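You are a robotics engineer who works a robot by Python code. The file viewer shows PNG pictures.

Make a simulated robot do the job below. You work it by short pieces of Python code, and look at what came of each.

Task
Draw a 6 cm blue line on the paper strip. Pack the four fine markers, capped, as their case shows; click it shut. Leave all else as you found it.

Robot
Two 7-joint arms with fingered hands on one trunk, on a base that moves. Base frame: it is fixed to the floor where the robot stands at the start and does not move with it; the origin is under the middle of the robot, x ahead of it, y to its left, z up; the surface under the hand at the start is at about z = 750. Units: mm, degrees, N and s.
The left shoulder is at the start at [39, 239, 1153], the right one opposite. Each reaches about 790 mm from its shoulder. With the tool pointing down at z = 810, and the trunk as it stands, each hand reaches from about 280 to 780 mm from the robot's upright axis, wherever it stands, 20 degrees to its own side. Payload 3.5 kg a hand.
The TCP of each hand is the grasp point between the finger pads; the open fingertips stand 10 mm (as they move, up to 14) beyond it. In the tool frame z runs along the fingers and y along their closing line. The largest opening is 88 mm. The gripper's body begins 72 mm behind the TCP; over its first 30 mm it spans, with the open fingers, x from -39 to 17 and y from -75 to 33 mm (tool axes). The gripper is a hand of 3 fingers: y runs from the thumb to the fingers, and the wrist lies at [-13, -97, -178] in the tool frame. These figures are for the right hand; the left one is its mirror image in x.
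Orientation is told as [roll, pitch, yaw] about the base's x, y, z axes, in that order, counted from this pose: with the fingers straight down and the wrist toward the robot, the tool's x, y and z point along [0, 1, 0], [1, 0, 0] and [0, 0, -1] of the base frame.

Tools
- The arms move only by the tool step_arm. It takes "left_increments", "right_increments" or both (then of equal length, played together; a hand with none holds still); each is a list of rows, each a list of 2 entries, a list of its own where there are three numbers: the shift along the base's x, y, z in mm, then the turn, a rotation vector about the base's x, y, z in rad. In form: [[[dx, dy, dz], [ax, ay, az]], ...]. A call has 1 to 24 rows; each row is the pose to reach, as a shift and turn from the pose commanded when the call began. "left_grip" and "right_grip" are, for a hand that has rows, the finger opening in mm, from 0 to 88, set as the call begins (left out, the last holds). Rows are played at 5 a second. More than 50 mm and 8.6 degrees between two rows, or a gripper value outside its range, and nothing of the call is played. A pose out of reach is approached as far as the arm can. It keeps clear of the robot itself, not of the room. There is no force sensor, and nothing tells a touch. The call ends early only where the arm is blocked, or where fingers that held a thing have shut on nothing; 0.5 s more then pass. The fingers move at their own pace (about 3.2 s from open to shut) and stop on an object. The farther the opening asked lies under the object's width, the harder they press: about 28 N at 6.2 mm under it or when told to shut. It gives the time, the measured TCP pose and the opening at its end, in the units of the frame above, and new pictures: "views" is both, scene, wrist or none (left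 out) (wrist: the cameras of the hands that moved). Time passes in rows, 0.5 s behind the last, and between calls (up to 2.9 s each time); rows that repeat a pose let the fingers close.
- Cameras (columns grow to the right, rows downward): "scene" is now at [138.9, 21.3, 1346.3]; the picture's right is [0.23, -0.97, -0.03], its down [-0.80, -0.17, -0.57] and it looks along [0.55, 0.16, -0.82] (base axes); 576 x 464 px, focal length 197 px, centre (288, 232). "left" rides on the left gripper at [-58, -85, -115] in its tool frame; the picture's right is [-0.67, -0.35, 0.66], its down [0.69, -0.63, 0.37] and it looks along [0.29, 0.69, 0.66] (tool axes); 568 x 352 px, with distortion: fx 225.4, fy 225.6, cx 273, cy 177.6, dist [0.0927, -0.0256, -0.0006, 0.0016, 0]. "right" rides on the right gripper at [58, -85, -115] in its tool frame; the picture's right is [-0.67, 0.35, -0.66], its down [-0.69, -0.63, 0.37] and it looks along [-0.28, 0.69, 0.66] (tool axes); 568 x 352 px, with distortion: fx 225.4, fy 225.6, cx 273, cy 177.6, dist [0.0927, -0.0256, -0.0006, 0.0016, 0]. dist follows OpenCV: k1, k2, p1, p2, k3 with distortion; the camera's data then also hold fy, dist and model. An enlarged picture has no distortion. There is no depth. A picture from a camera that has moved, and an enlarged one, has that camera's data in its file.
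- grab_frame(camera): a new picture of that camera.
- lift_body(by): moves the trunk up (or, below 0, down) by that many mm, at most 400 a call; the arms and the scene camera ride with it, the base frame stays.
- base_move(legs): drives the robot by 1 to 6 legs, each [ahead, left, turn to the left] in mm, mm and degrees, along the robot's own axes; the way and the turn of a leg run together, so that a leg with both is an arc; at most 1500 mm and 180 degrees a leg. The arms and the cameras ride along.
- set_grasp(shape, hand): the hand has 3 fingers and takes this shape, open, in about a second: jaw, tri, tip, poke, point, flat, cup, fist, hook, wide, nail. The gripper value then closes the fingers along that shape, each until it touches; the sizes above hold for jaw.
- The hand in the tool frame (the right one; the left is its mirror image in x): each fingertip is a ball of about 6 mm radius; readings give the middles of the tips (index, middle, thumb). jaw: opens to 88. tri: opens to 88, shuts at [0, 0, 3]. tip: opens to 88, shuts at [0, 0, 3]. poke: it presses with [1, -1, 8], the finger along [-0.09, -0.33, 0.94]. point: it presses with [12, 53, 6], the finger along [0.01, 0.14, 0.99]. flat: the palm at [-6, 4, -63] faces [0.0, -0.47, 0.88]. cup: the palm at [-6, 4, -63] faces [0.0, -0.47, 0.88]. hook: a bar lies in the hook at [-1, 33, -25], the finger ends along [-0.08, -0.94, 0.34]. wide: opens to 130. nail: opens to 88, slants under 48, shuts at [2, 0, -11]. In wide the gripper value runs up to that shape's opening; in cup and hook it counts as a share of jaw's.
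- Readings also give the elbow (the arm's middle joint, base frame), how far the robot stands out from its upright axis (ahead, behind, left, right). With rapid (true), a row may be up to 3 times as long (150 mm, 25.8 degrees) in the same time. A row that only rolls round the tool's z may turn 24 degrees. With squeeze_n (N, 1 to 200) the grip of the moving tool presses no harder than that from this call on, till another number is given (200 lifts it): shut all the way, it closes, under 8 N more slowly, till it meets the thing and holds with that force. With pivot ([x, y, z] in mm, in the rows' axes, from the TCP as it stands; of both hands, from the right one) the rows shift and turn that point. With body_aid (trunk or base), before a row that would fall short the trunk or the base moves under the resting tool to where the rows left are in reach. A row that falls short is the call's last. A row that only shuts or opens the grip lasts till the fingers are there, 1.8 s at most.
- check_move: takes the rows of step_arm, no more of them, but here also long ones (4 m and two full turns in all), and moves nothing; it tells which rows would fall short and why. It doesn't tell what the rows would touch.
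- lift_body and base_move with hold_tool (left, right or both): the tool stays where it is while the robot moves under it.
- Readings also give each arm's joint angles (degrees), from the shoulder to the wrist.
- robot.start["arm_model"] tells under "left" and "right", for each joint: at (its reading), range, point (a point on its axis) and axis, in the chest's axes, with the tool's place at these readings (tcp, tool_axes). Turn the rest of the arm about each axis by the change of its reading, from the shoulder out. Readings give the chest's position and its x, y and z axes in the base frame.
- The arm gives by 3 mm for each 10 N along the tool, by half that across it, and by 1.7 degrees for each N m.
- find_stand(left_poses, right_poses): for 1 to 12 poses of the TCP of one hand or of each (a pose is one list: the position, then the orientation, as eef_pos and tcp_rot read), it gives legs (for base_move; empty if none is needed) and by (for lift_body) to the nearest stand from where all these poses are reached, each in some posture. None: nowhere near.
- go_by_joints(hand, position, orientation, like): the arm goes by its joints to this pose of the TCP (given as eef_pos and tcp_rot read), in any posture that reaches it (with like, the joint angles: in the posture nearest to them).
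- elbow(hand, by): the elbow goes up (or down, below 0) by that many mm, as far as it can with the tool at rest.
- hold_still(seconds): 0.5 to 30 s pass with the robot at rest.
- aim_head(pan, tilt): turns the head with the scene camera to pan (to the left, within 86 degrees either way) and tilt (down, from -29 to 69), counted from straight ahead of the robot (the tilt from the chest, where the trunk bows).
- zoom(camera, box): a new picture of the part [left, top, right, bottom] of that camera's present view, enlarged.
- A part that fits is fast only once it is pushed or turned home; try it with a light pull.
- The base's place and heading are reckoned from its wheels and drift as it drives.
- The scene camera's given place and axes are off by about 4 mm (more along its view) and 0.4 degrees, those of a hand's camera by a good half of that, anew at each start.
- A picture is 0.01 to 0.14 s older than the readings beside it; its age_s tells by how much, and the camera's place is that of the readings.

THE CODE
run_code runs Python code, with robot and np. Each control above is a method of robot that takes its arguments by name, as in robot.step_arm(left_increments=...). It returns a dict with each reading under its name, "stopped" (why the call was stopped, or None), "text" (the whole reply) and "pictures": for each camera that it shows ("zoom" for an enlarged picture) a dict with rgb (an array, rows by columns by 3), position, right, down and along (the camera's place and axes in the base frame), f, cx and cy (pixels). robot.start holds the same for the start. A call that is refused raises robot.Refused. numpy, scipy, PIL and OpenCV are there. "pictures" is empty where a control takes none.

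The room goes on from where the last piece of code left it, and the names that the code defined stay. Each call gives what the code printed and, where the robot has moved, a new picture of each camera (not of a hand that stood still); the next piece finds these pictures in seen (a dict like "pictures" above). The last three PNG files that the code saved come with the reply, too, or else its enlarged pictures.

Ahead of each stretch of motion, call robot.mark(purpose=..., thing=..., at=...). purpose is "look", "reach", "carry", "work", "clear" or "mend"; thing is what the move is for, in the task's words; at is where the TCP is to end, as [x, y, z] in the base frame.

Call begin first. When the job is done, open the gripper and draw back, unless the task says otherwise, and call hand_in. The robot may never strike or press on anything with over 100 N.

Request:
begin()

```text
The code runs in /workdir/runs/start0.
clock: 0.0
left_eef_pos: [335.8, 449.2, 959.5]
left_tcp_rot: [-0.1, 0.0, 0.0]
left_gripper_width: 87.7
left_shape: jaw
left_fingertips: [[-4.4, 49.0, 1.7], [9.1, 49.6, 3.3], [0.2, -49.8, 0.1]]
left_joint angles: [-37.0, 73.4, 44.3, 130.9, 91.6, -71.9, 42.3]
left_elbow: [-40.6, 527.0, 1112.9]
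right_eef_pos: [403.1, 30.8, 977.7]
right_tcp_rot: [0.0, 0.2, 0.0]
right_gripper_width: 87.6
right_shape: jaw
right_fingertips: [[5.0, 49.2, 1.8], [-9.2, 49.6, 3.2], [0.0, -50.6, 1.4]]
right_joint angles: [121.6, 31.4, -99.5, 120.7, -138.8, 88.9, -85.0]
right_elbow: [347.9, -231.8, 1295.9]
trunk travel left (down, up): [-229.0, 226.0]
robot x, y, heading: [0.4, -1.8, -0.1]
stands out: [468.0, 251.0, 594.0, 304.0]
chest position: [13.7, 2.6, 1150.6]
chest axes: [[0.9905, -0.0002, -0.1374], [0.0, 1.0, -0.0018], [0.1374, 0.0017, 0.9905]]
head pan, tilt: [13.7, 47.4]
at 0 s; pictures: scene, right, left
```

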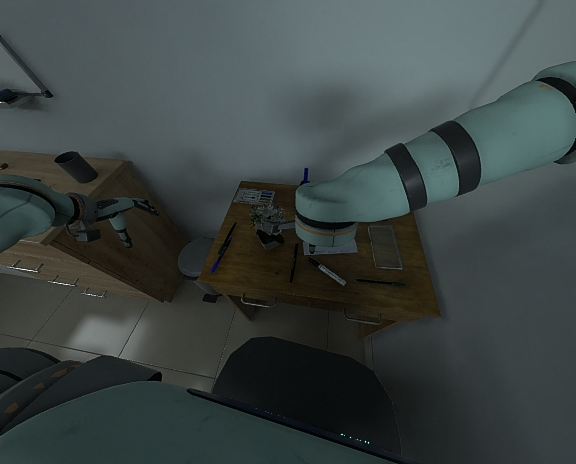

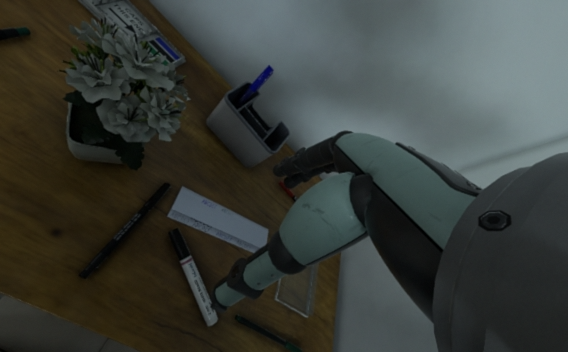

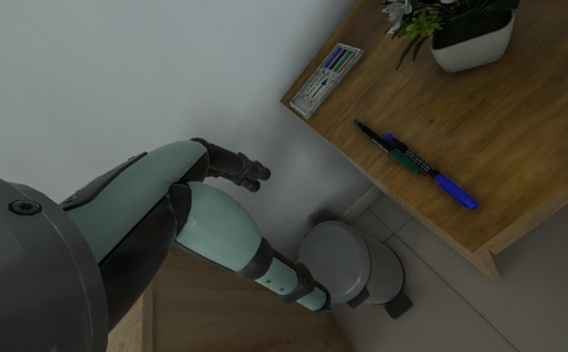

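```python
from PIL import Image
import cv2, json
print(robot.start.keys())
print(robot.start['arm_model'])
for k,v in robot.start['pictures'].items():
    print(k,{a:b for a,b in v.items() if a!='rgb'})
def br(rgb,g=0.6):
    return (255*(rgb/255.)**g).astype(np.uint8)
def zm(cam,box,name,g=0.65):
    r=robot.zoom(camera=cam,box=box)
    p=r['pictures']['zoom']
    Image.fromarray(br(p['rgb'],g)).save(name)
    return p
z1=zm('scene',[190,150,450,330],'z1.png')
print(z1['rgb'].shape,{a:b for a,b in z1.items() if a!='rgb'})
z2=zm('left',[280,30,380,130],'z2.png')
z3=zm('left',[340,105,490,220],'z3.png')
```

```text
dict_keys(['stopped', 'text', 'clock', 'left_eef_pos', 'left_tcp_rot', 'left_gripper_width', 'left_shape', 'left_fingertips', 'left_joint angles', 'left_elbow', 'right_eef_pos', 'right_tcp_rot', 'right_gripper_width', 'right_shape', 'right_fingertips', 'right_joint angles', 'right_elbow', 'trunk travel left (down, up)', 'robot x, y, heading', 'stands out', 'chest position', 'chest axes', 'head pan, tilt', 'pictures', 'arm_model'])
{'left': {'at': [-36.97, 73.4, 44.34, 130.93, 91.62, -71.92, 42.3], 'range': [[-66.0, 170.0], [-23.0, 147.0], [-147.0, 147.0], [2.0, 144.0], [-164.0, 164.0], [-164.0, 164.0], [-172.0, 172.0]], 'point': [[37.5, 171.0, 1.3], [25.5, 237.2, 5.2], [-4.7, 320.8, -10.9], [-48.6, 526.3, -44.1], [45.2, 522.9, -24.1], [222.9, 458.1, 20.5], [261.8, 458.2, -18.4]], 'axis': [[0.0008, -0.9548, -0.2972], [0.8, 0.1789, -0.5727], [0.3344, -0.9255, 0.178], [0.2028, -0.1138, -0.9726], [-0.9144, 0.3333, -0.2296], [-0.7655, -0.6406, -0.0595], [-0.7066, -0.0021, 0.7077]], 'slides': [False, False, False, False, False, False, False], 'tcp': [343.5, 445.9, -142.2], 'tool_axes': [[-0.0004, 1.0, 0.0026], [0.9904, 0.0, 0.1384], [0.1384, 0.0026, -0.9904]]}, 'right':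 {'at': [121.61, 31.45, -99.46, 120.66, -138.81, 88.92, -84.98], 'range': [[-66.0, 170.0], [-23.0, 147.0], [-147.0, 147.0], [2.0, 144.0], [-164.0, 164.0], [-164.0, 164.0], [-172.0, 172.0]], 'point': [[37.6, -175.0, 0.7], [54.5, -233.5, 29.6], [129.0, -241.3, 80.1], [311.2, -233.1, 189.7], [320.7, -146.2, 150.1], [288.0, 14.5, 45.8], [326.8, 14.7, 6.8]], 'axis': [[-0.0004, -0.9559, 0.2939], [0.5258, -0.2501, -0.813], [0.8243, -0.0859, 0.5596], [-0.4842, 0.4052, 0.7755], [-0.1679, 0.8268, -0.5369], [-0.2582, -0.0731, -0.9633], [0.7057, 0.0029, -0.7086]], 'slides': [False, False, False, False, False, False, False], 'tcp': [408.4, 27.9, -117.1], 'tool_axes': [[-0.001, 1.0, 0.0031], [0.9906, 0.0006, 0.1371], [0.1371, 0.0033, -0.9906]]}}
scene {'position': array([ 138.9,   21.3, 1346.3]), 'right': array([ 0.2338, -0.9718, -0.0307]), 'down': array([-0.8018, -0.1748, -0.5715]), 'along': array([ 0.55  ,  0.1582, -0.8201]), 'f': 197.0, 'cx': 288.0, 'cy': 232.0, 'age_s': 0.029}
right {'position': array([ 316.6,   88.3, 1093.1]), 'right': array([ 0.3497, -0.669 ,  0.6559]), 'down': array([-0.6297, -0.6862, -0.3642]), 'along': array([ 0.6937, -0.2856, -0.6612]), 'f': 225.4, 'cx': 273.0, 'cy': 177.6, 'fy': 225.6, 'dist': array([ 0.0927, -0.0256, -0.0006,  0.0016,  0.    ]), 'model': 'radial', 'age_s': 0.035}
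left {'position': array([ 250.3,  390.6, 1075.2]), 'right': array([-0.3481, -0.6703, -0.6553]), 'down': array([-0.6299,  0.685 , -0.366 ]), 'along': array([ 0.6943,  0.2854, -0.6606]), 'f': 225.4, 'cx': 273.0, 'cy': 177.6, 'fy': 225.6, 'dist': array([ 0.0927, -0.0256, -0.0006,  0.0016,  0.    ]), 'model': 'radial', 'age_s': 0.041}
(464, 576, 3) {'position': array([ 138.9,   21.3, 1346.3]), 'right': array([ 0.2338, -0.9718, -0.0307]), 'down': array([-0.8018, -0.1748, -0.5715]), 'along': array([ 0.55  ,  0.1582, -0.8201]), 'f': 436.5, 'cx': 217.1, 'cy': 214.3, 'age_s': 0.029}
at 0 s; pictures: z1.png, z2.png, z3.png
```

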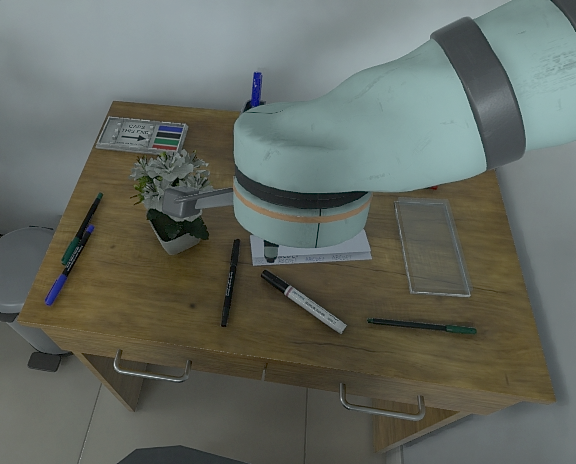

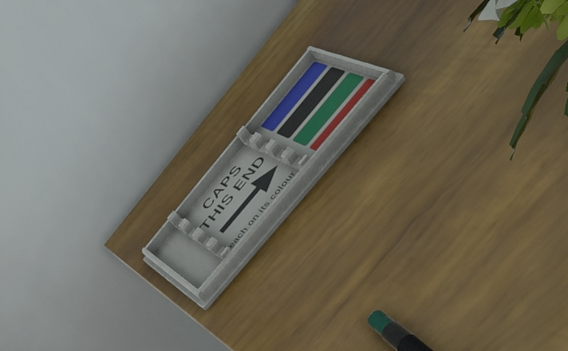

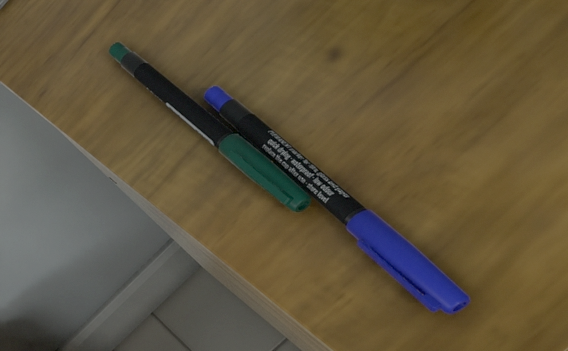

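```python
z4=zm('right',[60,160,260,340],'z1.png',0.55)
z5=zm('right',[190,50,350,210],'z2.png',0.55)
z6=zm('right',[210,240,360,352],'z3.png',0.55)
```

```text
at 0 s; pictures: z1.png, z2.png, z3.png
```

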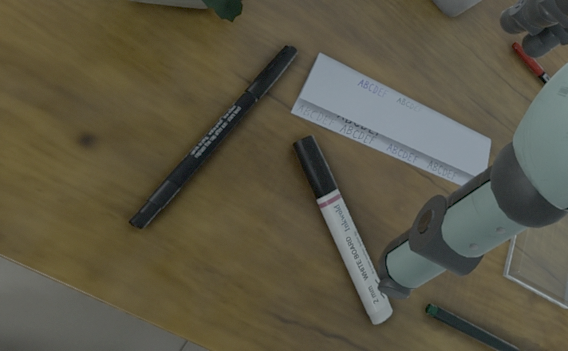

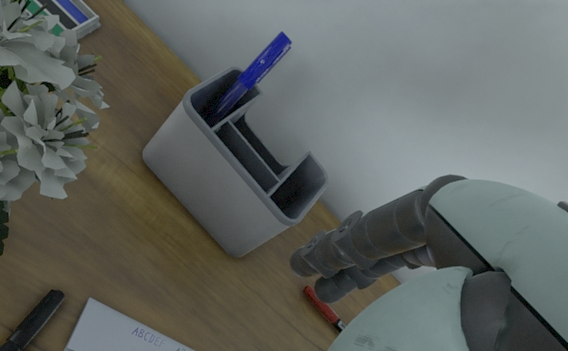

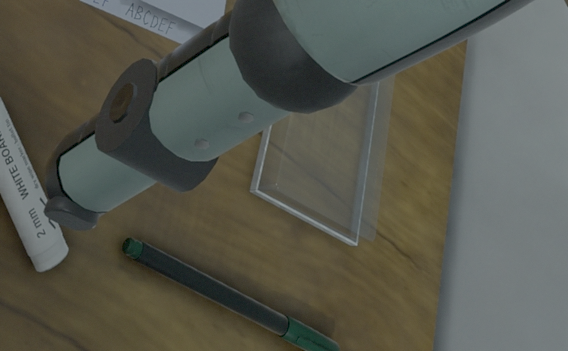

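```python
s1=zm('scene',[195,180,295,280],'z1.png',0.6)
s2=zm('scene',[275,220,371,297],'z2.png',0.6)
s3=zm('scene',[340,205,440,295],'z3.png',0.6)
```

```text
at 0 s; pictures: z1.png, z2.png, z3.png
```

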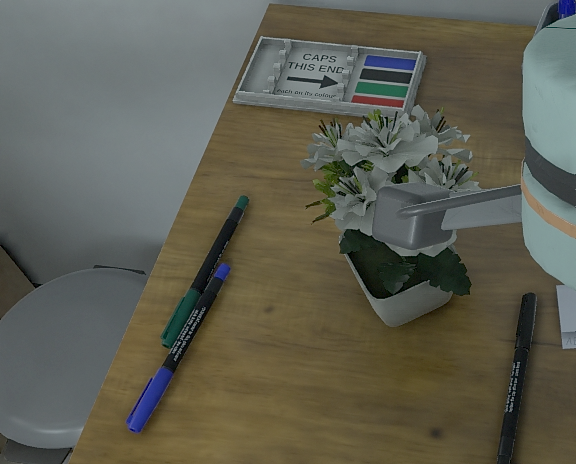

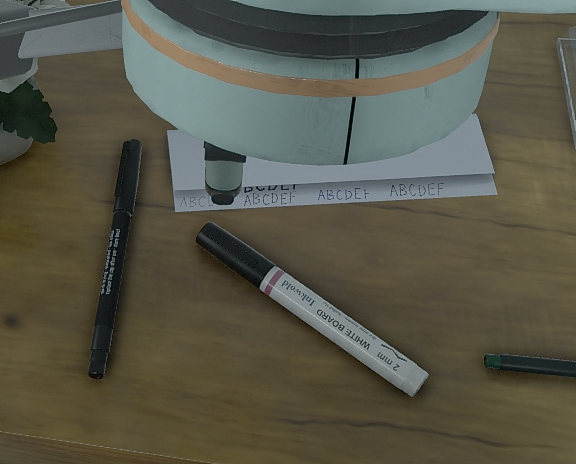

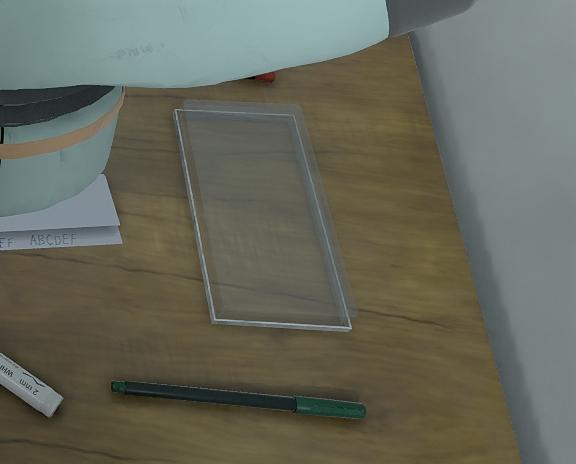

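```python
from scipy.spatial.transform import Rotation as Rot
np.set_printoptions(precision=1,suppress=True,linewidth=160)
def ray(p,u,v):
    if 'dist' in p and p.get('dist') is not None and np.any(p['dist']):
        K=np.array([[p['f'],0,p['cx']],[0,p.get('fy',p['f']),p['cy']],[0,0,1]])
        x,y=cv2.undistortPointsIter(np.array([[[u,v]]],float),K,np.array(p['dist']),None,None,(3,100,1e-9))[0,0]
    else:
        x=(u-p['cx'])/p['f']; y=(v-p['cy'])/p.get('fy',p['f'])
    d=np.array(p['along'])+x*np.array(p['right'])+y*np.array(p['down'])
    return np.array(p['position'],float),d/np.linalg.norm(d)
def onz(p,u,v,z):
    o,d=ray(p,u,v); return o+d*(z-o[2])/d[2]
def tri(*obs):
    A=np.zeros((3,3));b=np.zeros(3);rs=[]
    for p,u,v in obs:
        o,d=ray(p,u,v);M=np.eye(3)-np.outer(d,d);A+=M;b+=M@o;rs.append((o,M))
    X=np.linalg.solve(A,b)
    return X,[round(float(np.linalg.norm(M@(X-o))),1) for o,M in rs]
def proj(p,X):
    X=np.atleast_2d(X)-np.array(p['position'])
    x=X@p['right']/(X@p['along']);y=X@p['down']/(X@p['along'])
    if p.get('dist') is not None:
        k1,k2,p1,p2,k3=p['dist'];r2=x*x+y*y;s=1+k1*r2+k2*r2**2+k3*r2**3
        x,y=x*s+2*p1*x*y+p2*(r2+2*x*x),y*s+p1*(r2+2*y*y)+2*p2*x*y
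    return np.stack([p['cx']+p['f']*x,p['cy']+p.get('fy',p['f'])*y],1)
print({a:b for a,b in z2.items() if a!='rgb'})
print('desk far left corner',tri((s1,270,4),(z2,105,246)))
print('knot',tri((s1,268,310),(z3,334,54)))
print('knot2',tri((s1,436,433),(z4,87,140)))
print('green end',tri((s1,244,198),(z3,114,46)))
print('blue end',tri((s1,225,266),(z3,210,93)))
print('blue cap',tri((s1,133,428),(z3,461,304)))
print('paper c',tri((s2,175,211),(z4,291,112)),tri((s2,167,131),(z4,320,53)))
print('case',tri((s1,261,37),(z2,143,250)),tri((s1,423,52),(z2,310,47)),tri((s1,236,91),(z2,199,296)))
print('lid',tri((s3,213,321),(z6,252,190)),tri((s3,350,328),(z6,357,243)))
a=zm('scene',[228,180,282,215],'z1.png',0.6)
b=zm('left',[288,38,368,122],'z2.png',0.6)
c=zm('right',[160,175,280,260],'z3.png',0.6)
```

```text
{'position': array([ 250.3,  390.6, 1075.2]), 'right': array([-0.3, -0.7, -0.7]), 'down': array([-0.6,  0.7, -0.4]), 'along': array([ 0.7,  0.3, -0.7]), 'f': 822.9, 'cx': 81.1, 'cy': 520.4, 'age_s': 0.041}
desk far left corner (array([770.1, 412.1, 750.2]), [0.8, 0.8])
knot (array([443.7, 285.7, 750.3]), [2.5, 2.5])
knot2 (array([376.3, 133. , 743.2]), [1.7, 1.7])
green end (array([535.1, 341.2, 758.4]), [2.1, 2.1])
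blue end (array([470.5, 331.1, 755.7]), [1.9, 1.9])
blue cap (array([329.4, 339.4, 757.2]), [2.2, 2.2])
paper c (array([454.4,  58.9, 758.8]), [1.4, 1.4]) (array([498.1,  72.7, 770.3]), [1.3, 1.3])
case (array([712.1, 395.4, 762.9]), [1.0, 1.0]) (array([728. , 243. , 758.9]), [1.4, 1.4]) (array([642.6, 391.9, 760.7]), [0.1, 0.1])
lid (array([ 461.5, -171. ,  755.6]), [0.5, 0.5]) (array([ 473.5, -250.6,  759.4]), [1.0, 1.0])
at 0 s; pictures: z1.png, z2.png, z3.png
```

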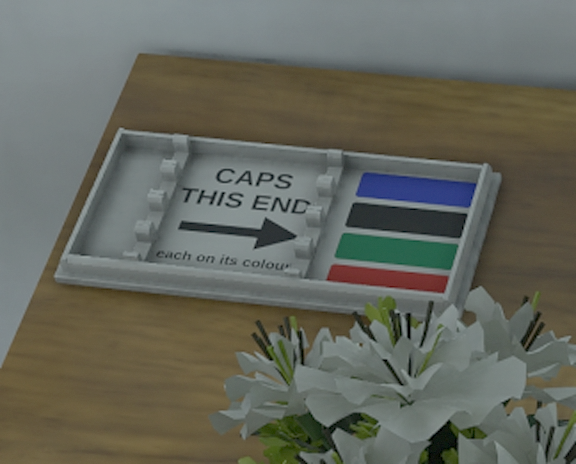

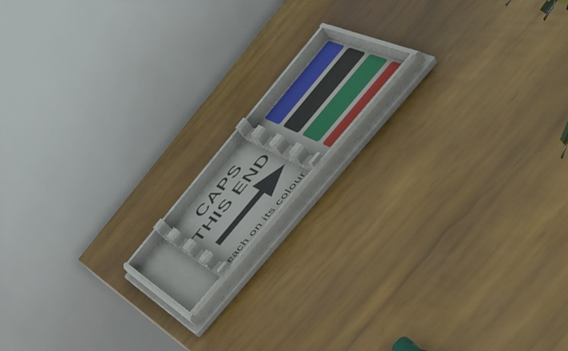

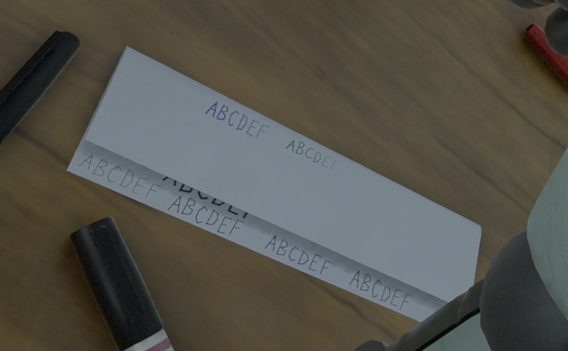

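```python
SZ={'scene':(576,464),'left':(568,352),'right':(568,352)}
def frame(cam):
    return robot.grab_frame(camera=cam)['pictures'][cam]
def zoom_pts(cam,P,margin=3,maxz=6):
    p=frame(cam); uv=proj(p,np.array(P,float)); W,H=SZ[cam]
    lo=uv.min(0)-margin; hi=uv.max(0)+margin; c=(lo+hi)/2
    w=max(hi[0]-lo[0],(hi[1]-lo[1])*W/H,W/maxz); w=min(w,W); h=w*H/W
    l=float(np.clip(c[0]-w/2,0,W-w)); t=float(np.clip(c[1]-h/2,0,H-h))
    return robot.zoom(camera=cam,box=[int(round(l)),int(round(t)),int(round(l+w)),int(round(t+h))])['pictures']['zoom']
def rect(p,xr,yr,z,res):
    xs=np.arange(xr[1],xr[0],-res); ys=np.arange(yr[1],yr[0],-res)
    Y,X=np.meshgrid(ys,xs); P=np.stack([X.ravel(),Y.ravel(),np.full(X.size,z)],1)
    uv=proj(p,P).astype(np.float32).reshape(X.shape+(2,))
    return cv2.remap(p['rgb'],uv[...,0],uv[...,1],cv2.INTER_CUBIC)
def grid(im,xr,yr,res,step=10,g=0.6):
    im=br(im,g).copy()
    for x in np.arange(np.ceil(xr[0]/step)*step,xr[1],step):
        r=int(round((xr[1]-x)/res)); cv2.putText(im,str(int(x)),(0,r+4),0,0.35,(255,255,0),1)
        for y in np.arange(np.ceil(yr[0]/step)*step,yr[1],step):
            c=int(round((yr[1]-y)/res)); cv2.circle(im,(c,r),1,(255,255,0),-1)
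    for y in np.arange(np.ceil(yr[0]/step)*step,yr[1],step):
        c=int(round((yr[1]-y)/res)); cv2.putText(im,str(int(y)),(c-10,10),0,0.35,(255,255,0),1)
    return im
def ortho(cam,xr,yr,z,res,step=10,g=0.6):
    p=zoom_pts(cam,[[x,y,z] for x in xr for y in yr])
    return grid(rect(p,xr,yr,z,res),xr,yr,res,step,g),p
def save(name,*ims):
    h=max(i.shape[0] for i in ims)
    Image.fromarray(np.hstack([np.pad(i,((0,h-i.shape[0]),(0,4),(0,0))) for i in ims])).save(name)
i1,p1=ortho('left',(315,550),(305,375),756,0.25)
i2,p2=ortho('scene',(315,550),(305,375),756,0.25)
save('z1.png',i1,i2)
i1,p1=ortho('left',(620,750),(220,410),762,0.25)
i2,p2=ortho('scene',(620,750),(220,410),762,0.25)
save('z2.png',np.vstack([i1,i2]))
i3,p3=ortho('scene',(260,860),(-380,440),750,0.8,50)
save('z3.png',i3)
print(robot.grab_frame(camera='left').keys())
```

```text
dict_keys(['stopped', 'text', 'taken', 'pictures'])
at 0 s; pictures: z1.png, z2.png, z3.png
```

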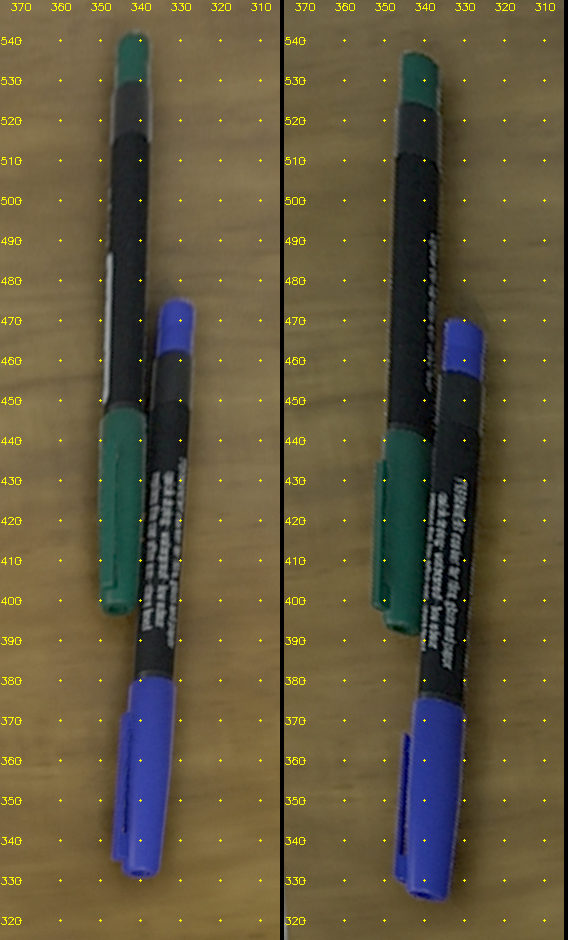

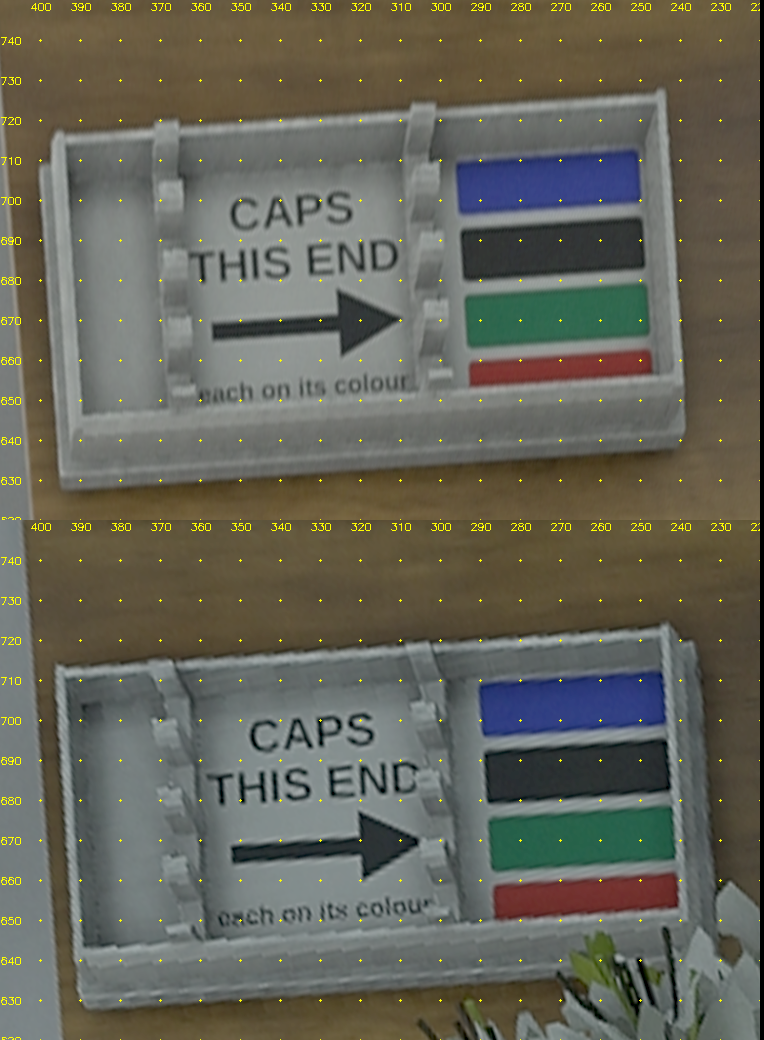

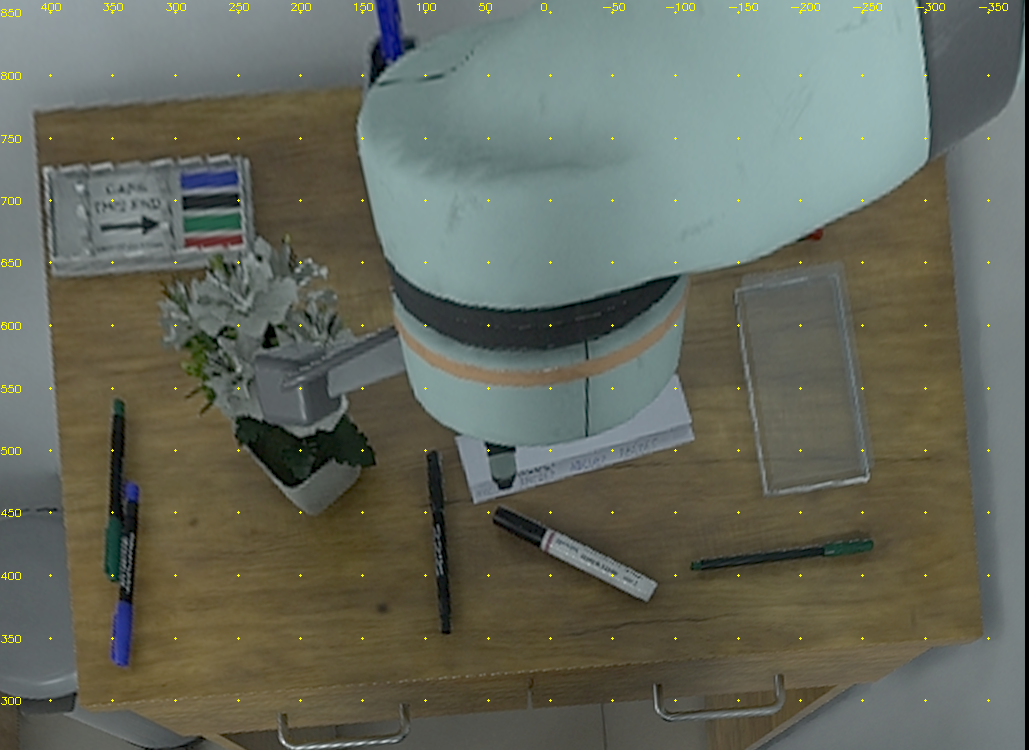

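```python
R0=np.array([[0,1,0],[1,0,0],[0,0,-1.]]).T
def RM(rpy): return Rot.from_euler('xyz',rpy,degrees=True).as_matrix()@R0
def RPY(R): return Rot.from_matrix(R@R0.T).as_euler('xyz',degrees=True)
def rv(ax,deg): ax=np.array(ax,float); return Rot.from_rotvec(ax/np.linalg.norm(ax)*np.radians(deg)).as_matrix()
last=robot.start
cmd={h:[np.array(last[h+'_eef_pos'],float),RM(last[h+'_tcp_rot'])] for h in ('left','right')}
def fs(**k):
    r=robot.find_stand(**k); print(r['text'])
fs(left_poses=[[355,338,760,0,0,-93]])
fs(left_poses=[[712,272,765,0,0,3]])
fs(left_poses=[[712,272,765,0,0,3],[355,338,760,0,0,-93],[470,343,760,0,0,-92]])
fs(left_poses=[[400,0,900,-25,0,-90]],right_poses=[[480,0,900,25,0,90]])
fs(right_poses=[[690,-150,760,0,0,0]])
fs(right_poses=[[690,-150,760,0,0,0],[550,-200,760,0,0,98],[430,90,760,0,0,94]])
fs(right_poses=[[690,320,765,0,0,3]])
fs(right_poses=[[690,320,765,0,0,3],[690,-150,760,0,0,0],[550,-200,760,0,0,98],[430,90,760,0,0,94]])
fs(left_poses=[[430,90,760,0,0,94]])
a=zm('scene',[240,192,305,256],'z1.png',0.6)
b=zm('left',[370,0,540,105],'z2.png',0.6)
c=zm('right',[20,0,240,180],'z3.png',0.6)
```

```text
legs: []
by: 0.0
legs: [[75.0, 0.0, 0.0]]
by: -100.0
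legs: [[75.0, 0.0, 0.0]]
by: -100.0
legs: []
by: -100.0
legs: []
by: -200.0
legs: []
by: -200.0
legs: [[75.0, 150.0, 0.0], [0.0, 0.0, 15.0]]
by: -200.0
legs: [[75.0, 225.0, 0.0], [0.0, 0.0, 15.0]]
by: -100.0
legs: [[0.0, 0.0, -15.0]]
by: 0.0
at 0 s; pictures: scene, z1.png, z2.png, z3.png
```

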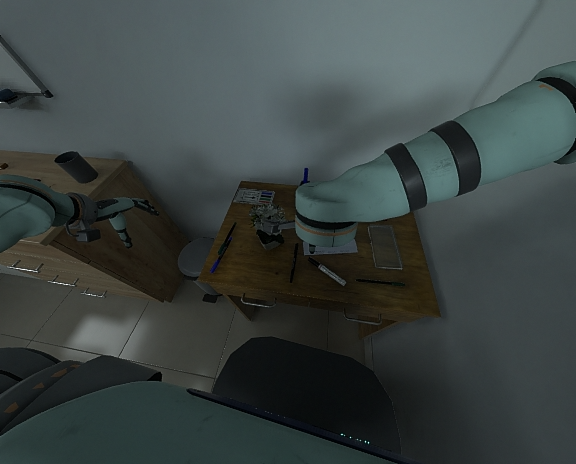

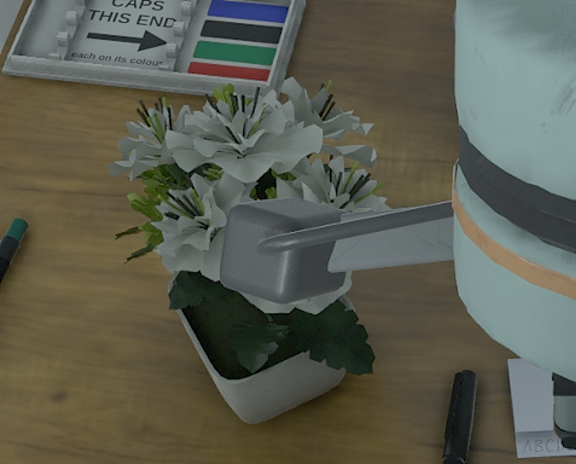

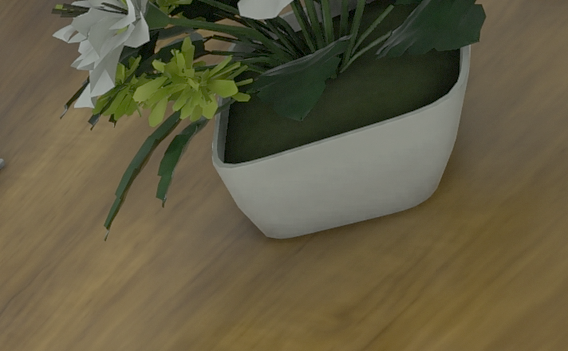

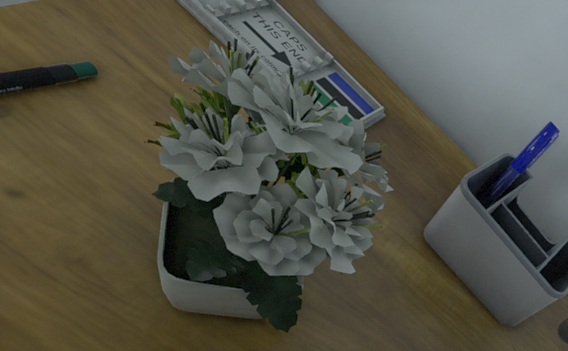

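```python
print(tri((a,243,125),(c,297,115)),tri((a,200,225),(c,218,142)),tri((a,340,195),(c,335,213)),tri((a,116,237),(b,106,238)),tri((a,250,422),(b,428,204)),tri((a,225,382),(b,462,85),(c,168,275)))
print('holder',onz(c,508,325,750),onz(c,425,235,750))
p=zm('scene',[150,230,450,464],'z1.png',0.5)
q=zm('scene',[0,100,260,330],'z2.png',0.5)
sc=robot.start['pictures']['scene']
for z in (0,200,300,400):
    print(z,[onz(sc,u,v,z)[:2] for u,v in [(255,338),(232,355),(213,385),(355,358),(380,380),(398,420)]])
print('desk legs',[onz(sc,u,v,0)[:2] for u,v in [(250,321),(363,337)]],'bin',onz(sc,210,298,20),onz(sc,195,258,280),'sideboard',onz(sc,165,301,0),onz(sc,190,243,0))
print('wall',onz(sc,372,340,0),onz(sc,375,372,0))
print(robot.check_move(left_increments=[[[19,-111,-200],[0,0,-1.62]]])['text'])
```

```text
(array([528., 202., 872.]), [0.7, 0.7]) (array([473. , 202.5, 873.6]), [2.2, 2.2]) (array([567.3, 173.1, 782.6]), [0.4, 0.4]) (array([509. , 269.6, 798. ]), [1.1, 1.1]) (array([450.6, 189.7, 747.8]), [1.0, 1.0]) (array([438.9, 187.5, 805.3]), [3.4, 1.8, 3.0])
holder [644.1   1.7 750. ] [650.9 121.6 750. ]
0 [array([234.1, 293.5]), array([119.2, 396.2]), array([-35. , 443.2]), array([ 270.2, -298.5]), array([ 199.4, -433.5]), array([  56.5, -515.5])]
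200 [array([220. , 253.1]), array([122.1, 340.5]), array([ -9.1, 380.5]), array([ 250.7, -251. ]), array([ 190.4, -366. ]), array([  68.7, -435.7])]
300 [array([212.9, 232.8]), array([123.6, 312.7]), array([  3.8, 349.2]), array([ 241. , -227.2]), array([ 185.9, -332.2]), array([  74.9, -395.9])]
400 [array([205.8, 212.6]), array([125.1, 284.8]), array([ 16.7, 317.8]), array([ 231.2, -203.5]), array([ 181.4, -298.4]), array([  81., -356.])]
desk legs [array([318. , 356.1]), array([ 389.6, -340. ])] bin [389.5 664.2  20. ] [542.9 740.1 280. ] sideboard [304.6 967.7   0. ] [ 764.7 1038.     0. ]
wall [ 385.6 -392.     0. ] [ 229.5 -407.8    0. ]
every row is in reach
left fingertips at the last pose, as now bent (base frame): [[346.0, 289.0, 760.0], [360.0, 287.0, 759.0], [356.0, 387.0, 761.0]]
at 0 s; pictures: scene, z1.png, z2.png
```

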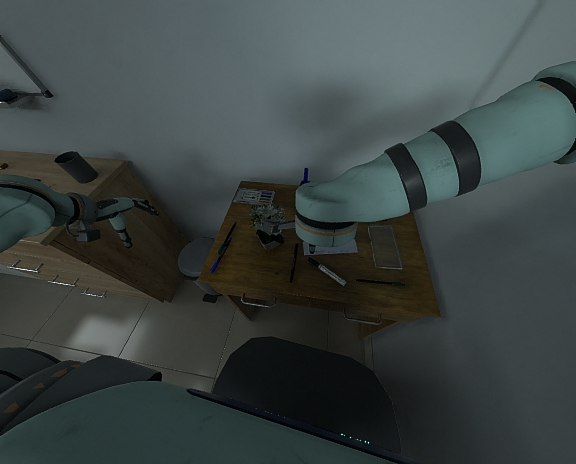

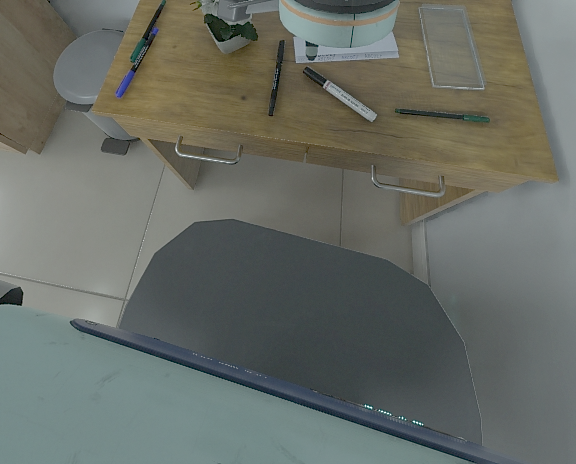

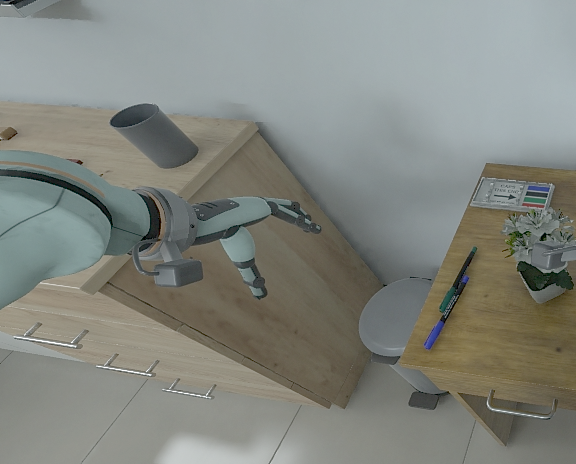

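```python
for z in (200,300,400,450):
    print(z,[onz(p,u,v,z)[:2] for u,v in [(120,322),(152,255),(194,222),(232,219),(390,260),(429,286),(464,344),(481,440)]])
print('panel',onz(p,193,188,0),onz(q,505,445,0),onz(p,408,224,0),'sideboard',onz(q,340,407,0),'wall',onz(p,414,240,0),onz(p,416,272,0))
AM=robot.start['arm_model']
def fk(h,q,full=False):
    m=AM[h];R=np.eye(3);t=np.zeros(3);pts=[];axs=[]
    for i in range(7):
        p_=np.array(m['point'][i]);a_=np.array(m['axis'][i])
        pts.append(R@p_+t);axs.append(R@a_)
        Ri=rv(a_,q[i]-m['at'][i]); t=t+R@(p_-Ri@p_); R=R@Ri
    P=R@np.array(m['tcp'])+t; RR=R@np.array(m['tool_axes']).T
    return (P,RR,np.array(pts),np.array(axs)) if full else (P,RR)
def test(sx,sy,L,Rr):
    f=lambda P:[[a[0]-sx,a[1]-sy]+list(a[2:]) for a in P]
    k={}
    if L:k['left_poses']=f(L)
    if Rr:k['right_poses']=f(Rr)
    r=robot.find_stand(**k); return r['text'].replace('\n',' ')
for sx,sy in [(60,220),(60,260),(60,300),(60,340)]:
    print(sx,sy)
    for n,L,Rr in [('picks',[[355,338,760,0,0,-93],[480,343,760,0,0,-92]],None),('blue0',[[712,272,768,0,0,3]],None),('blue-10',[[712,272,768,0,-10,3]],None),('blue-20',[[712,272,768,0,-20,3]],None),
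      ('black0',None,[[690,320,768,0,0,3]]),('black-10',None,[[690,320,768,0,-10,3]]),('rp',None,[[420,90,760,0,0,94],[690,-170,760,0,0,0],[550,-200,762,0,0,-82]])]:
        print('  ',n,test(sx,sy,L,Rr))
```

```text
200 [array([-26.4, 374.7]), array([118.4, 354.2]), array([215.6, 273.3]), array([246.2, 175.2]), array([ 249.8, -242. ]), array([ 217.3, -336.9]), array([ 124.5, -413.2]), array([ -24.1, -438.5])]
300 [array([-12. , 343.9]), array([120.2, 325.2]), array([208.9, 251.3]), array([236.8, 161.8]), array([ 240.1, -219. ]), array([ 210.4, -305.6]), array([ 125.7, -375.3]), array([  -9.9, -398.4])]
400 [array([  2.4, 313. ]), array([122. , 296.1]), array([202.2, 229.4]), array([227.5, 148.3]), array([ 230.5, -196. ]), array([ 203.6, -274.4]), array([ 127. , -337.4]), array([   4.3, -358.3])]
450 [array([  9.6, 297.6]), array([122.9, 281.6]), array([198.8, 218.4]), array([222.8, 141.6]), array([ 225.6, -184.6]), array([ 200.2, -258.8]), array([ 127.6, -318.5]), array([  11.4, -338.2])]
panel [323.2 354.5   0. ] [320.9 354.9   0. ] [ 378.3 -337.1    0. ] sideboard [305.8 940.7   0. ] wall [ 338.3 -355.9    0. ] [ 256.6 -362.9    0. ]
60 220
   picks legs: [] by: 0.0
   blue0 legs: [] by: -200.0
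   blue-10 legs: [] by: -200.0
   blue-20 legs: [] by: -200.0
   black0 legs: [[0.0, 0.0, 15.0]] by: -100.0
   black-10 legs: [] by: -200.0
   rp legs: [] by: -100.0
60 260
   picks legs: [] by: 0.0
   blue0 legs: [[75.0, 0.0, 0.0]] by: -100.0
   blue-10 legs: [] by: -200.0
   blue-20 legs: [] by: -200.0
   black0 legs: [] by: -200.0
   black-10 legs: [] by: -200.0
   rp legs: [] by: -200.0
60 300
   picks legs: [] by: 0.0
   blue0 legs: [[75.0, -75.0, 0.0]] by: -100.0
   blue-10 legs: [] by: -200.0
   blue-20 legs: [[0.0, 0.0, -15.0]] by: -100.0
   black0 legs: [] by: -200.0
   black-10 legs: [] by: -100.0
   rp legs: [] by: -200.0
60 340
   picks legs: [] by: 0.0
   blue0 legs: [[75.0, -75.0, 0.0]] by: -100.0
   blue-10 legs: [[0.0, -75.0, 0.0]] by: -200.0
   blue-20 legs: [[0.0, 0.0, -15.0]] by: -100.0
   black0 legs: [] by: -100.0
   black-10 legs: [] by: -100.0
   rp legs: [] by: -200.0
at 0 s; pictures: scene
```

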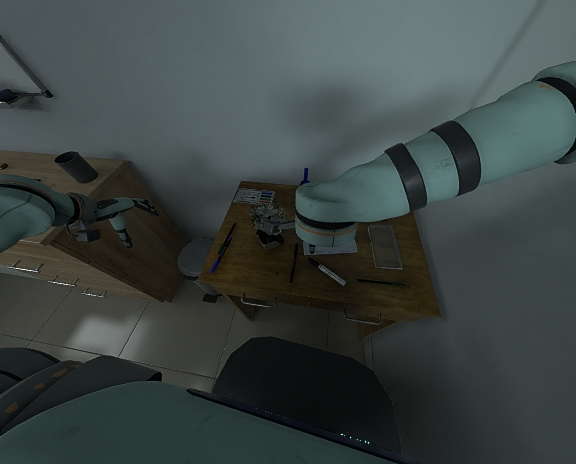

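```python
robot.mark(purpose='reach',thing='blue fine marker',at=[355,338,760])
r=robot.base_move(legs=[[60,245,0]])
print(r['text'])
last=r
```

```text
clock: 2.2
left_eef_pos: [392.2, 692.9, 959.8]
left_tcp_rot: [-0.2, 0.1, 0.2]
left_gripper_width: 87.7
left_shape: jaw
left_fingertips: [[-4.4, 49.0, 1.7], [9.1, 49.6, 3.3], [0.2, -49.8, 0.1]]
left_joint angles: [-36.9, 73.5, 44.3, 130.8, 91.8, -71.9, 42.3]
left_elbow: [15.1, 769.0, 1111.8]
right_eef_pos: [463.0, 275.6, 978.2]
right_tcp_rot: [-0.3, 0.1, 0.4]
right_gripper_width: 87.9
right_shape: jaw
right_fingertips: [[5.0, 49.2, 1.8], [-9.2, 49.6, 3.2], [0.0, -50.6, 1.4]]
right_joint angles: [121.6, 31.3, -99.5, 120.5, -138.7, 88.9, -85.1]
right_elbow: [411.2, 13.0, 1297.1]
trunk travel left (down, up): [-229.0, 226.0]
robot x, y, heading: [60.9, 237.7, 0.2]
stands out: [468.0, 256.0, 596.0, 302.0]
chest position: [73.3, 243.1, 1150.9]
chest axes: [[0.9905, 0.0049, -0.1377], [-0.0054, 1.0, -0.0034], [0.1377, 0.0041, 0.9905]]
head pan, tilt: [13.7, 47.4]
at 2 s; pictures: scene, right, left
```

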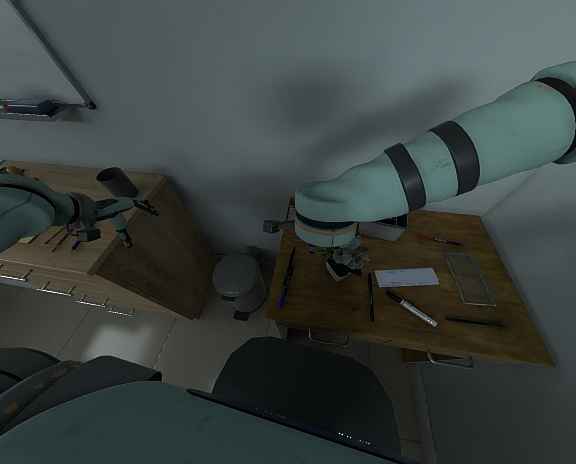

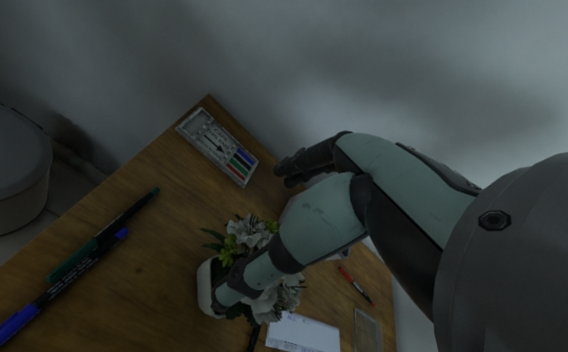

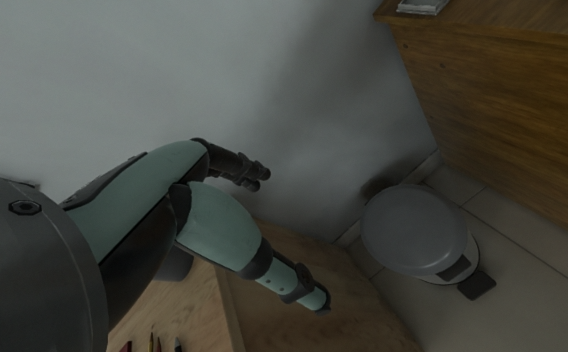

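```python
a=zm('scene',[400,205,496,282],'z1.png',0.6)
b=zm('scene',[0,160,150,280],'z2.png',0.6)
i3,p3=ortho('scene',(330,760),(-300,130),750,0.5,50)
save('z3.png',i3)
```

```text
at 2 s; pictures: z1.png, z2.png, z3.png
```

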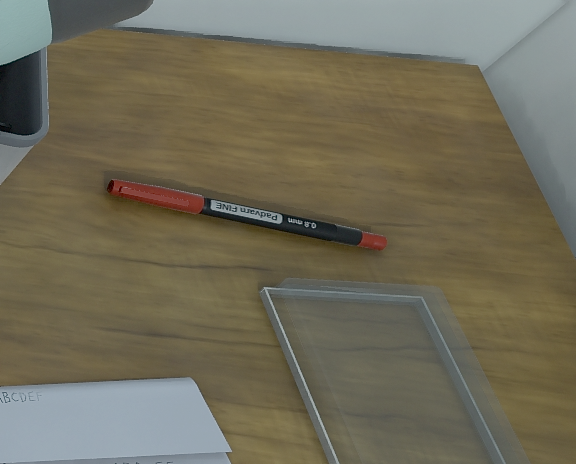

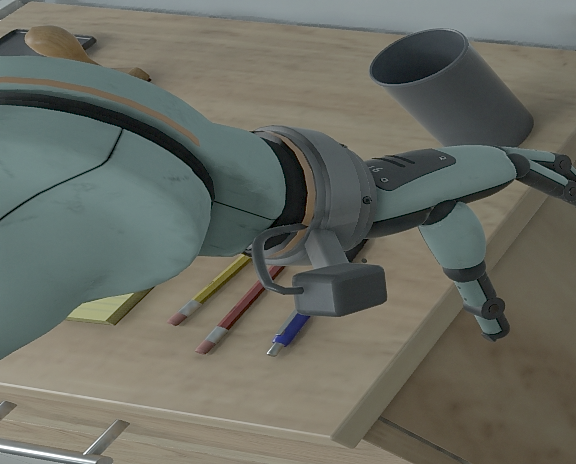

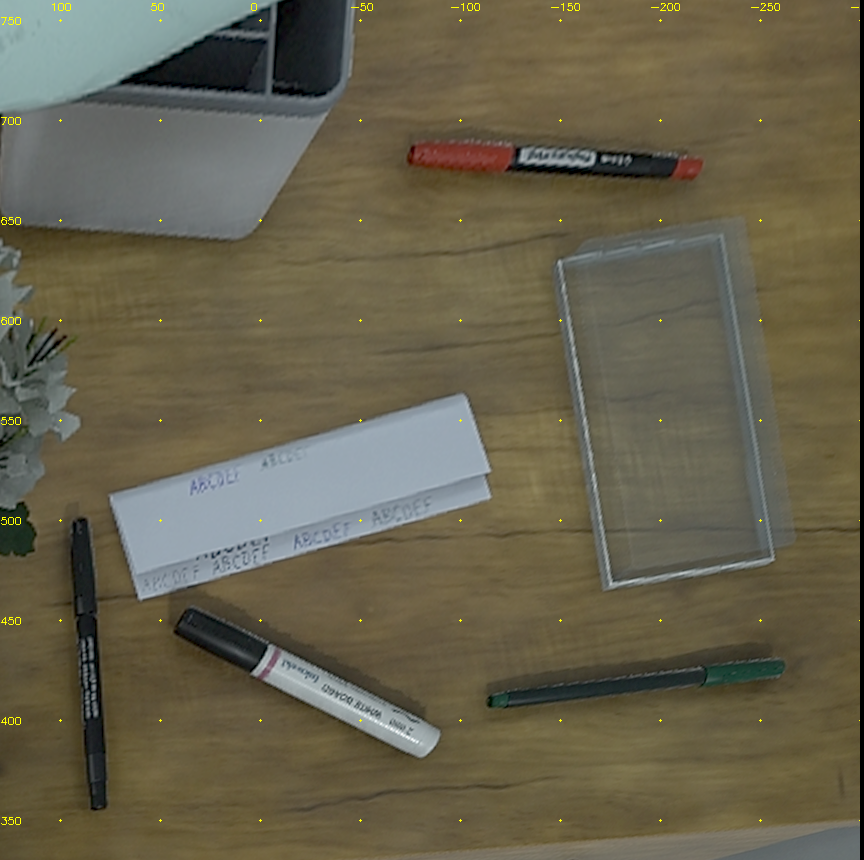

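```python
from scipy.optimize import least_squares
def chest(r=None):
    r=r or last
    return np.array(r['chest position'],float),np.array(r['chest axes'],float).T
def fkb(h,q,by=0,r=None):
    c,C=chest(r); c=c+[0,0,by]
    P,R,pts,ax=fk(h,q,True); return C@P+c,C@R,pts@C.T+c,ax@C.T
def ik(h,P,R,q0,by=0,it=60):
    q=np.array(q0,float); rg=np.array(AM[h]['range'])
    for _ in range(it):
        p_,R_,pts,ax=fkb(h,q,by)
        e=np.r_[(P-p_)/300,Rot.from_matrix(R@R_.T).as_rotvec()]
        if np.linalg.norm(e)<1e-3: return q,True
        J=np.vstack([np.cross(ax,p_-pts).T/300,ax.T])
        dq=J.T@np.linalg.solve(J@J.T+1e-3*np.eye(6),e)
        dq*=min(1,0.4/np.abs(dq).max())
        q=np.clip(q+np.degrees(dq),rg[:,0],rg[:,1])
    return q,False
def sols(h,P,R,by=0,n=40,top=4):
    rg=np.array(AM[h]['range']);rs=np.random.RandomState(0);out=[]
    for i in range(n):
        q,ok=ik(h,np.array(P,float),R,rg[:,0]+(rg[:,1]-rg[:,0])*(0.15+0.7*rs.rand(7)),by)
        if ok: out.append((min((q-rg[:,0]).min(),(rg[:,1]-q).min()),q,fkb(h,q,by)[2][3]))
    out.sort(key=lambda a:-a[0])
    print(h,len(out))
    for m,q,e in out[:top]: print('   ',round(m),q,e)
    return out
X,Y,Z=np.eye(3)
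def HL(th,rho,psi=0): return rv(Z,psi)@rv(Y,-th)@rv(X,-rho)@RM([0,0,-90])
def HR(th,rho,psi=0): return rv(Z,psi)@rv(Y,-th)@rv(X,rho)@RM([0,0,90])
print(fkb('left',last['left_joint angles'])[0],fkb('right',last['right_joint angles'])[0])
for by in (-100,-200):
    print('BY',by)
    sols('left',[355,338,761],RM([0,0,-93]),by)
    sols('left',[470,300,960],HL(45,20),by)
    sols('right',[523,300,1013],HR(45,20),by)
    sols('right',[551,-30,798],HR(55,-10,15),by)
```

```text
[391.9 690.  961.4] [461.5 272.8 978. ]
BY -100
left 24
    10 [  18.8   28.1  -21.3  134.1  104.3 -120.6    7.6] [202.1 606.6 784.9]
    10 [  20.4   32.1  -23.8  134.2  102.8 -114.5    6.2] [210.  623.3 796.3]
    9 [ 26.4  43.3 -32.1 134.6  99.  -97.7   3.3] [235.  664.8 836.9]
    9 [ 29.3  47.4 -36.  134.7  97.7 -91.3   2.5] [245.4 677.8 855.4]
left 29
    6 [  36.5    7.8    0.9  138.   100.1 -121.6  -16.8] [288.7 499.9 797. ]
    6 [  36.6    4.3    2.5  138.   101.5 -126.3  -15.9] [286.9 482.9 795.1]
    6 [  36.5   15.2   -2.4  138.    97.5 -111.6  -18.3] [292.2 536.1 804.8]
    6 [  36.6   16.3   -2.9  138.    97.1 -110.1  -18.5] [292.7 541.6 806.5]
right 27
    24 [ 59.2  15.8 -20.2 119.7  80.4 -94.6 -12.9] [382.3 -17.2 888.2]
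    24 [ 67.7  33.4 -34.  120.2  78.9 -73.1  -8.6] [401.6 -85.9 953.9]
    24 [ 72.   39.2 -40.1 120.5  77.7 -65.2  -6.7] [ 404.6 -104.8  984.3]
    24 [ 72.5  39.7 -40.7 120.5  77.6 -64.5  -6.5] [ 404.8 -106.3  987.1]
right 31
    28 [   9.3   45.5    1.6  116.4 -122.7   66.3   60.9] [ 159.5 -212.1  836.8]
    28 [  9.8  38.4   6.2 116.4  93.4 -75.1 -82.4] [ 161.  -186.2  813.7]
    28 [  9.8  56.6  -6.1 116.4  94.  -52.7 -83.9] [ 162.5 -246.4  879.3]
    28 [ 10.8  61.8 -10.2 116.5  94.3 -46.3 -84.5] [ 166.2 -259.2  901.2]
BY -200
left 18
    4 [  35.    30.2  -15.5  139.9  127.6 -133.2   34.5] [284.  605.6 726. ]
    4 [ 43.9  51.4 -29.2 140.5 115.6 -98.1  18.6] [301.7 681.  810.1]
    3 [ 46.7  55.5 -33.  140.6 114.2 -91.6  16.2] [304.8 691.8 831.5]
    3 [ 47.   55.9 -33.4 140.6 114.  -91.   16. ] [305.1 692.8 833.6]
left 31
    14 [-50.3 133.5  77.5 127.9 122.9 -13.5 -47.9] [ 241.6  698.1 1104.4]
    12 [-41.  134.6  67.4 128.1 -46.9   9.8 112.2] [ 235.   690.6 1120.6]
    12 [-38.9 135.   65.1 128.2 143.5  -9.  -68.2] [ 233.3  688.7 1124.4]
    12 [-54.3 133.2  81.7 127.8 119.  -15.2 -44.2] [ 244.4  700.6 1097.8]
right 24
    30 [ 81.5  33.2 -27.6 113.6  92.1 -82.6  -3.4] [425.4 -65.1 924.4]
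    30 [ 81.3  32.7 -27.1 113.6  92.  -83.3  -3.3] [425.6 -63.2 922.3]
    30 [  85.6   40.1  -34.6  113.9 -128.3   72.8  135.7] [421.  -88.9 954.9]
    30 [ 87.   42.  -36.9 114.   92.3 -70.   -3.8] [419.  -95.  964.7]
right 32
    22 [ 16.6  59.    4.5 122.4 101.4 -68.9 -67.4] [ 191.  -252.9  800.1]
    22 [ 16.8  57.9   5.1 122.4 101.4 -70.4 -67.1] [ 191.9 -249.8  795.4]
    22 [  17.5   52.3    8.   122.4 -122.3   77.4   70.6] [ 196.8 -233.7  773.6]
    22 [ 17.8  79.4  -8.9 122.4 103.7 -43.4 -73.8] [ 184.1 -289.1  893.6]
at 2 s; pictures: none, as the robot has not moved
```

```python
def meas(h,r=None):
    r=r or last
    return np.array(r[h+'_eef_pos'],float),RM(r[h+'_tcp_rot'])
def row(P0,Ra,P,R): return [[float(v) for v in np.array(P)-P0],[float(v) for v in Rot.from_matrix(R@Ra.T).as_rotvec()]]
def chk(**w):
    k={}
    for h,W in w.items():
        P0,Ra=meas(h); k[h+'_increments']=[row(P0,Ra,P,R) for P,R in W]
    r=robot.check_move(**k); print(r['text']); return r
th=35; ax=np.array([np.cos(np.radians(th)),0,np.sin(np.radians(th))])
PL=np.array([460,300,950.]); PR=PL+78*ax
sols('left',[355,338,761],RM([0,0,-93]));sols('left',PL,HL(th,20));sols('right',PR,HR(th,20));sols('right',[551,-30,798],HR(55,-10,15))
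chk(left=[([355,338,850],RM([0,0,-93])),([355,338,761],RM([0,0,-93])),([355,338,850],RM([0,0,-93]))])
r=chk(right=[(PR-90*HR(th,20)[:,2],HR(th,20)),(PR,HR(th,20)),(PR+50*ax,HR(th,20)),([551,-30,950],HR(55,-10,15)),([551,-30,798],HR(55,-10,15))])
print(r.keys())
i1,p1=ortho('right',(315,480),(305,375),756,0.2)
i2,p2=ortho('scene',(315,480),(305,375),756,0.2)
save('z1.png',i1,i2)
```

```text
left 25
    23 [   3.5    9.9  -15.1  121.5   87.6 -123.7  -18.7] [116.  524.7 846.8]
    22 [   6.5   19.6  -21.2  121.7   87.1 -111.8  -18.1] [133.3 570.9 857.9]
    22 [ 14.   34.9 -33.1 122.2  85.9 -92.  -16.8] [173.5 636.3 893.2]
    21 [ 26.5  48.7 -49.9 122.8  83.5 -70.8 -14.6] [228.  682.1 949.4]
left 28
    12 [  19.3   -1.    -0.3  132.4   94.4 -120.3  -32.1] [199.2 468.3 855.9]
    12 [  19.4    2.5   -2.   132.4   93.6 -115.9  -32.4] [201.2 485.9 856.3]
    12 [  19.6   -9.5    4.1  132.4   96.9 -131.5  -30.8] [195.9 426.2 860. ]
    12 [  20.6   16.4   -8.9  132.5 -149.8   98.6   86.6] [212.1 553.6 868.8]
right 27
    29 [ 43.8  12.6 -23.4 115.1  76.3 -87.2 -23.9] [323.5 -21.4 922.4]
    28 [ 55.3  32.3 -40.7 115.8  74.5 -62.8 -16.6] [365.9 -97.5 994. ]
    28 [ 57.1  34.3 -43.  115.9  74.  -60.  -15.6] [ 370.1 -104.  1004.8]
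    28 [ 63.   39.9 -50.7 116.2  72.  -51.3 -12.1] [ 381.8 -119.6 1039.9]
right 26
    40 [   6.1   26.8    5.5  104.2   89.8  -71.  -102.8] [ 138.4 -136.5  878.6]
    40 [   6.2   41.1   -6.5  104.2   92.3  -53.6 -103.1] [ 142.4 -193.7  917.1]
    40 [   6.    39.9   -5.4  104.3 -117.2   55.1   47.7] [ 141.3 -188.9  913. ]
    40 [   8.1   50.4  -15.2  104.4   94.4  -42.  -104. ] [ 152.8 -224.6  949. ]
every row is in reach
left fingertips at the last pose, as now bent (base frame): [[347.0, 287.0, 850.0], [361.0, 285.0, 849.0], [357.0, 386.0, 851.0]]
right hand would fall short: row 1, 4, 5 (row 1: joint 5 at its end (1 is at the shoulder); short by 43.0 mm and 51.0 degrees; another posture of the arm reaches the last pose; with body_aid the robot looks for a place from which the rows are in reach)
right fingertips at the last pose, as now bent (base frame): [[543.0, 15.0, 789.0], [552.0, 18.0, 799.0], [557.0, -82.0, 803.0]]
dict_keys(['stopped', 'text', 'right hand would fall short', 'right fingertips at the last pose, as now bent (base frame)', 'pictures'])
at 2 s; pictures: scene, z1.png
```

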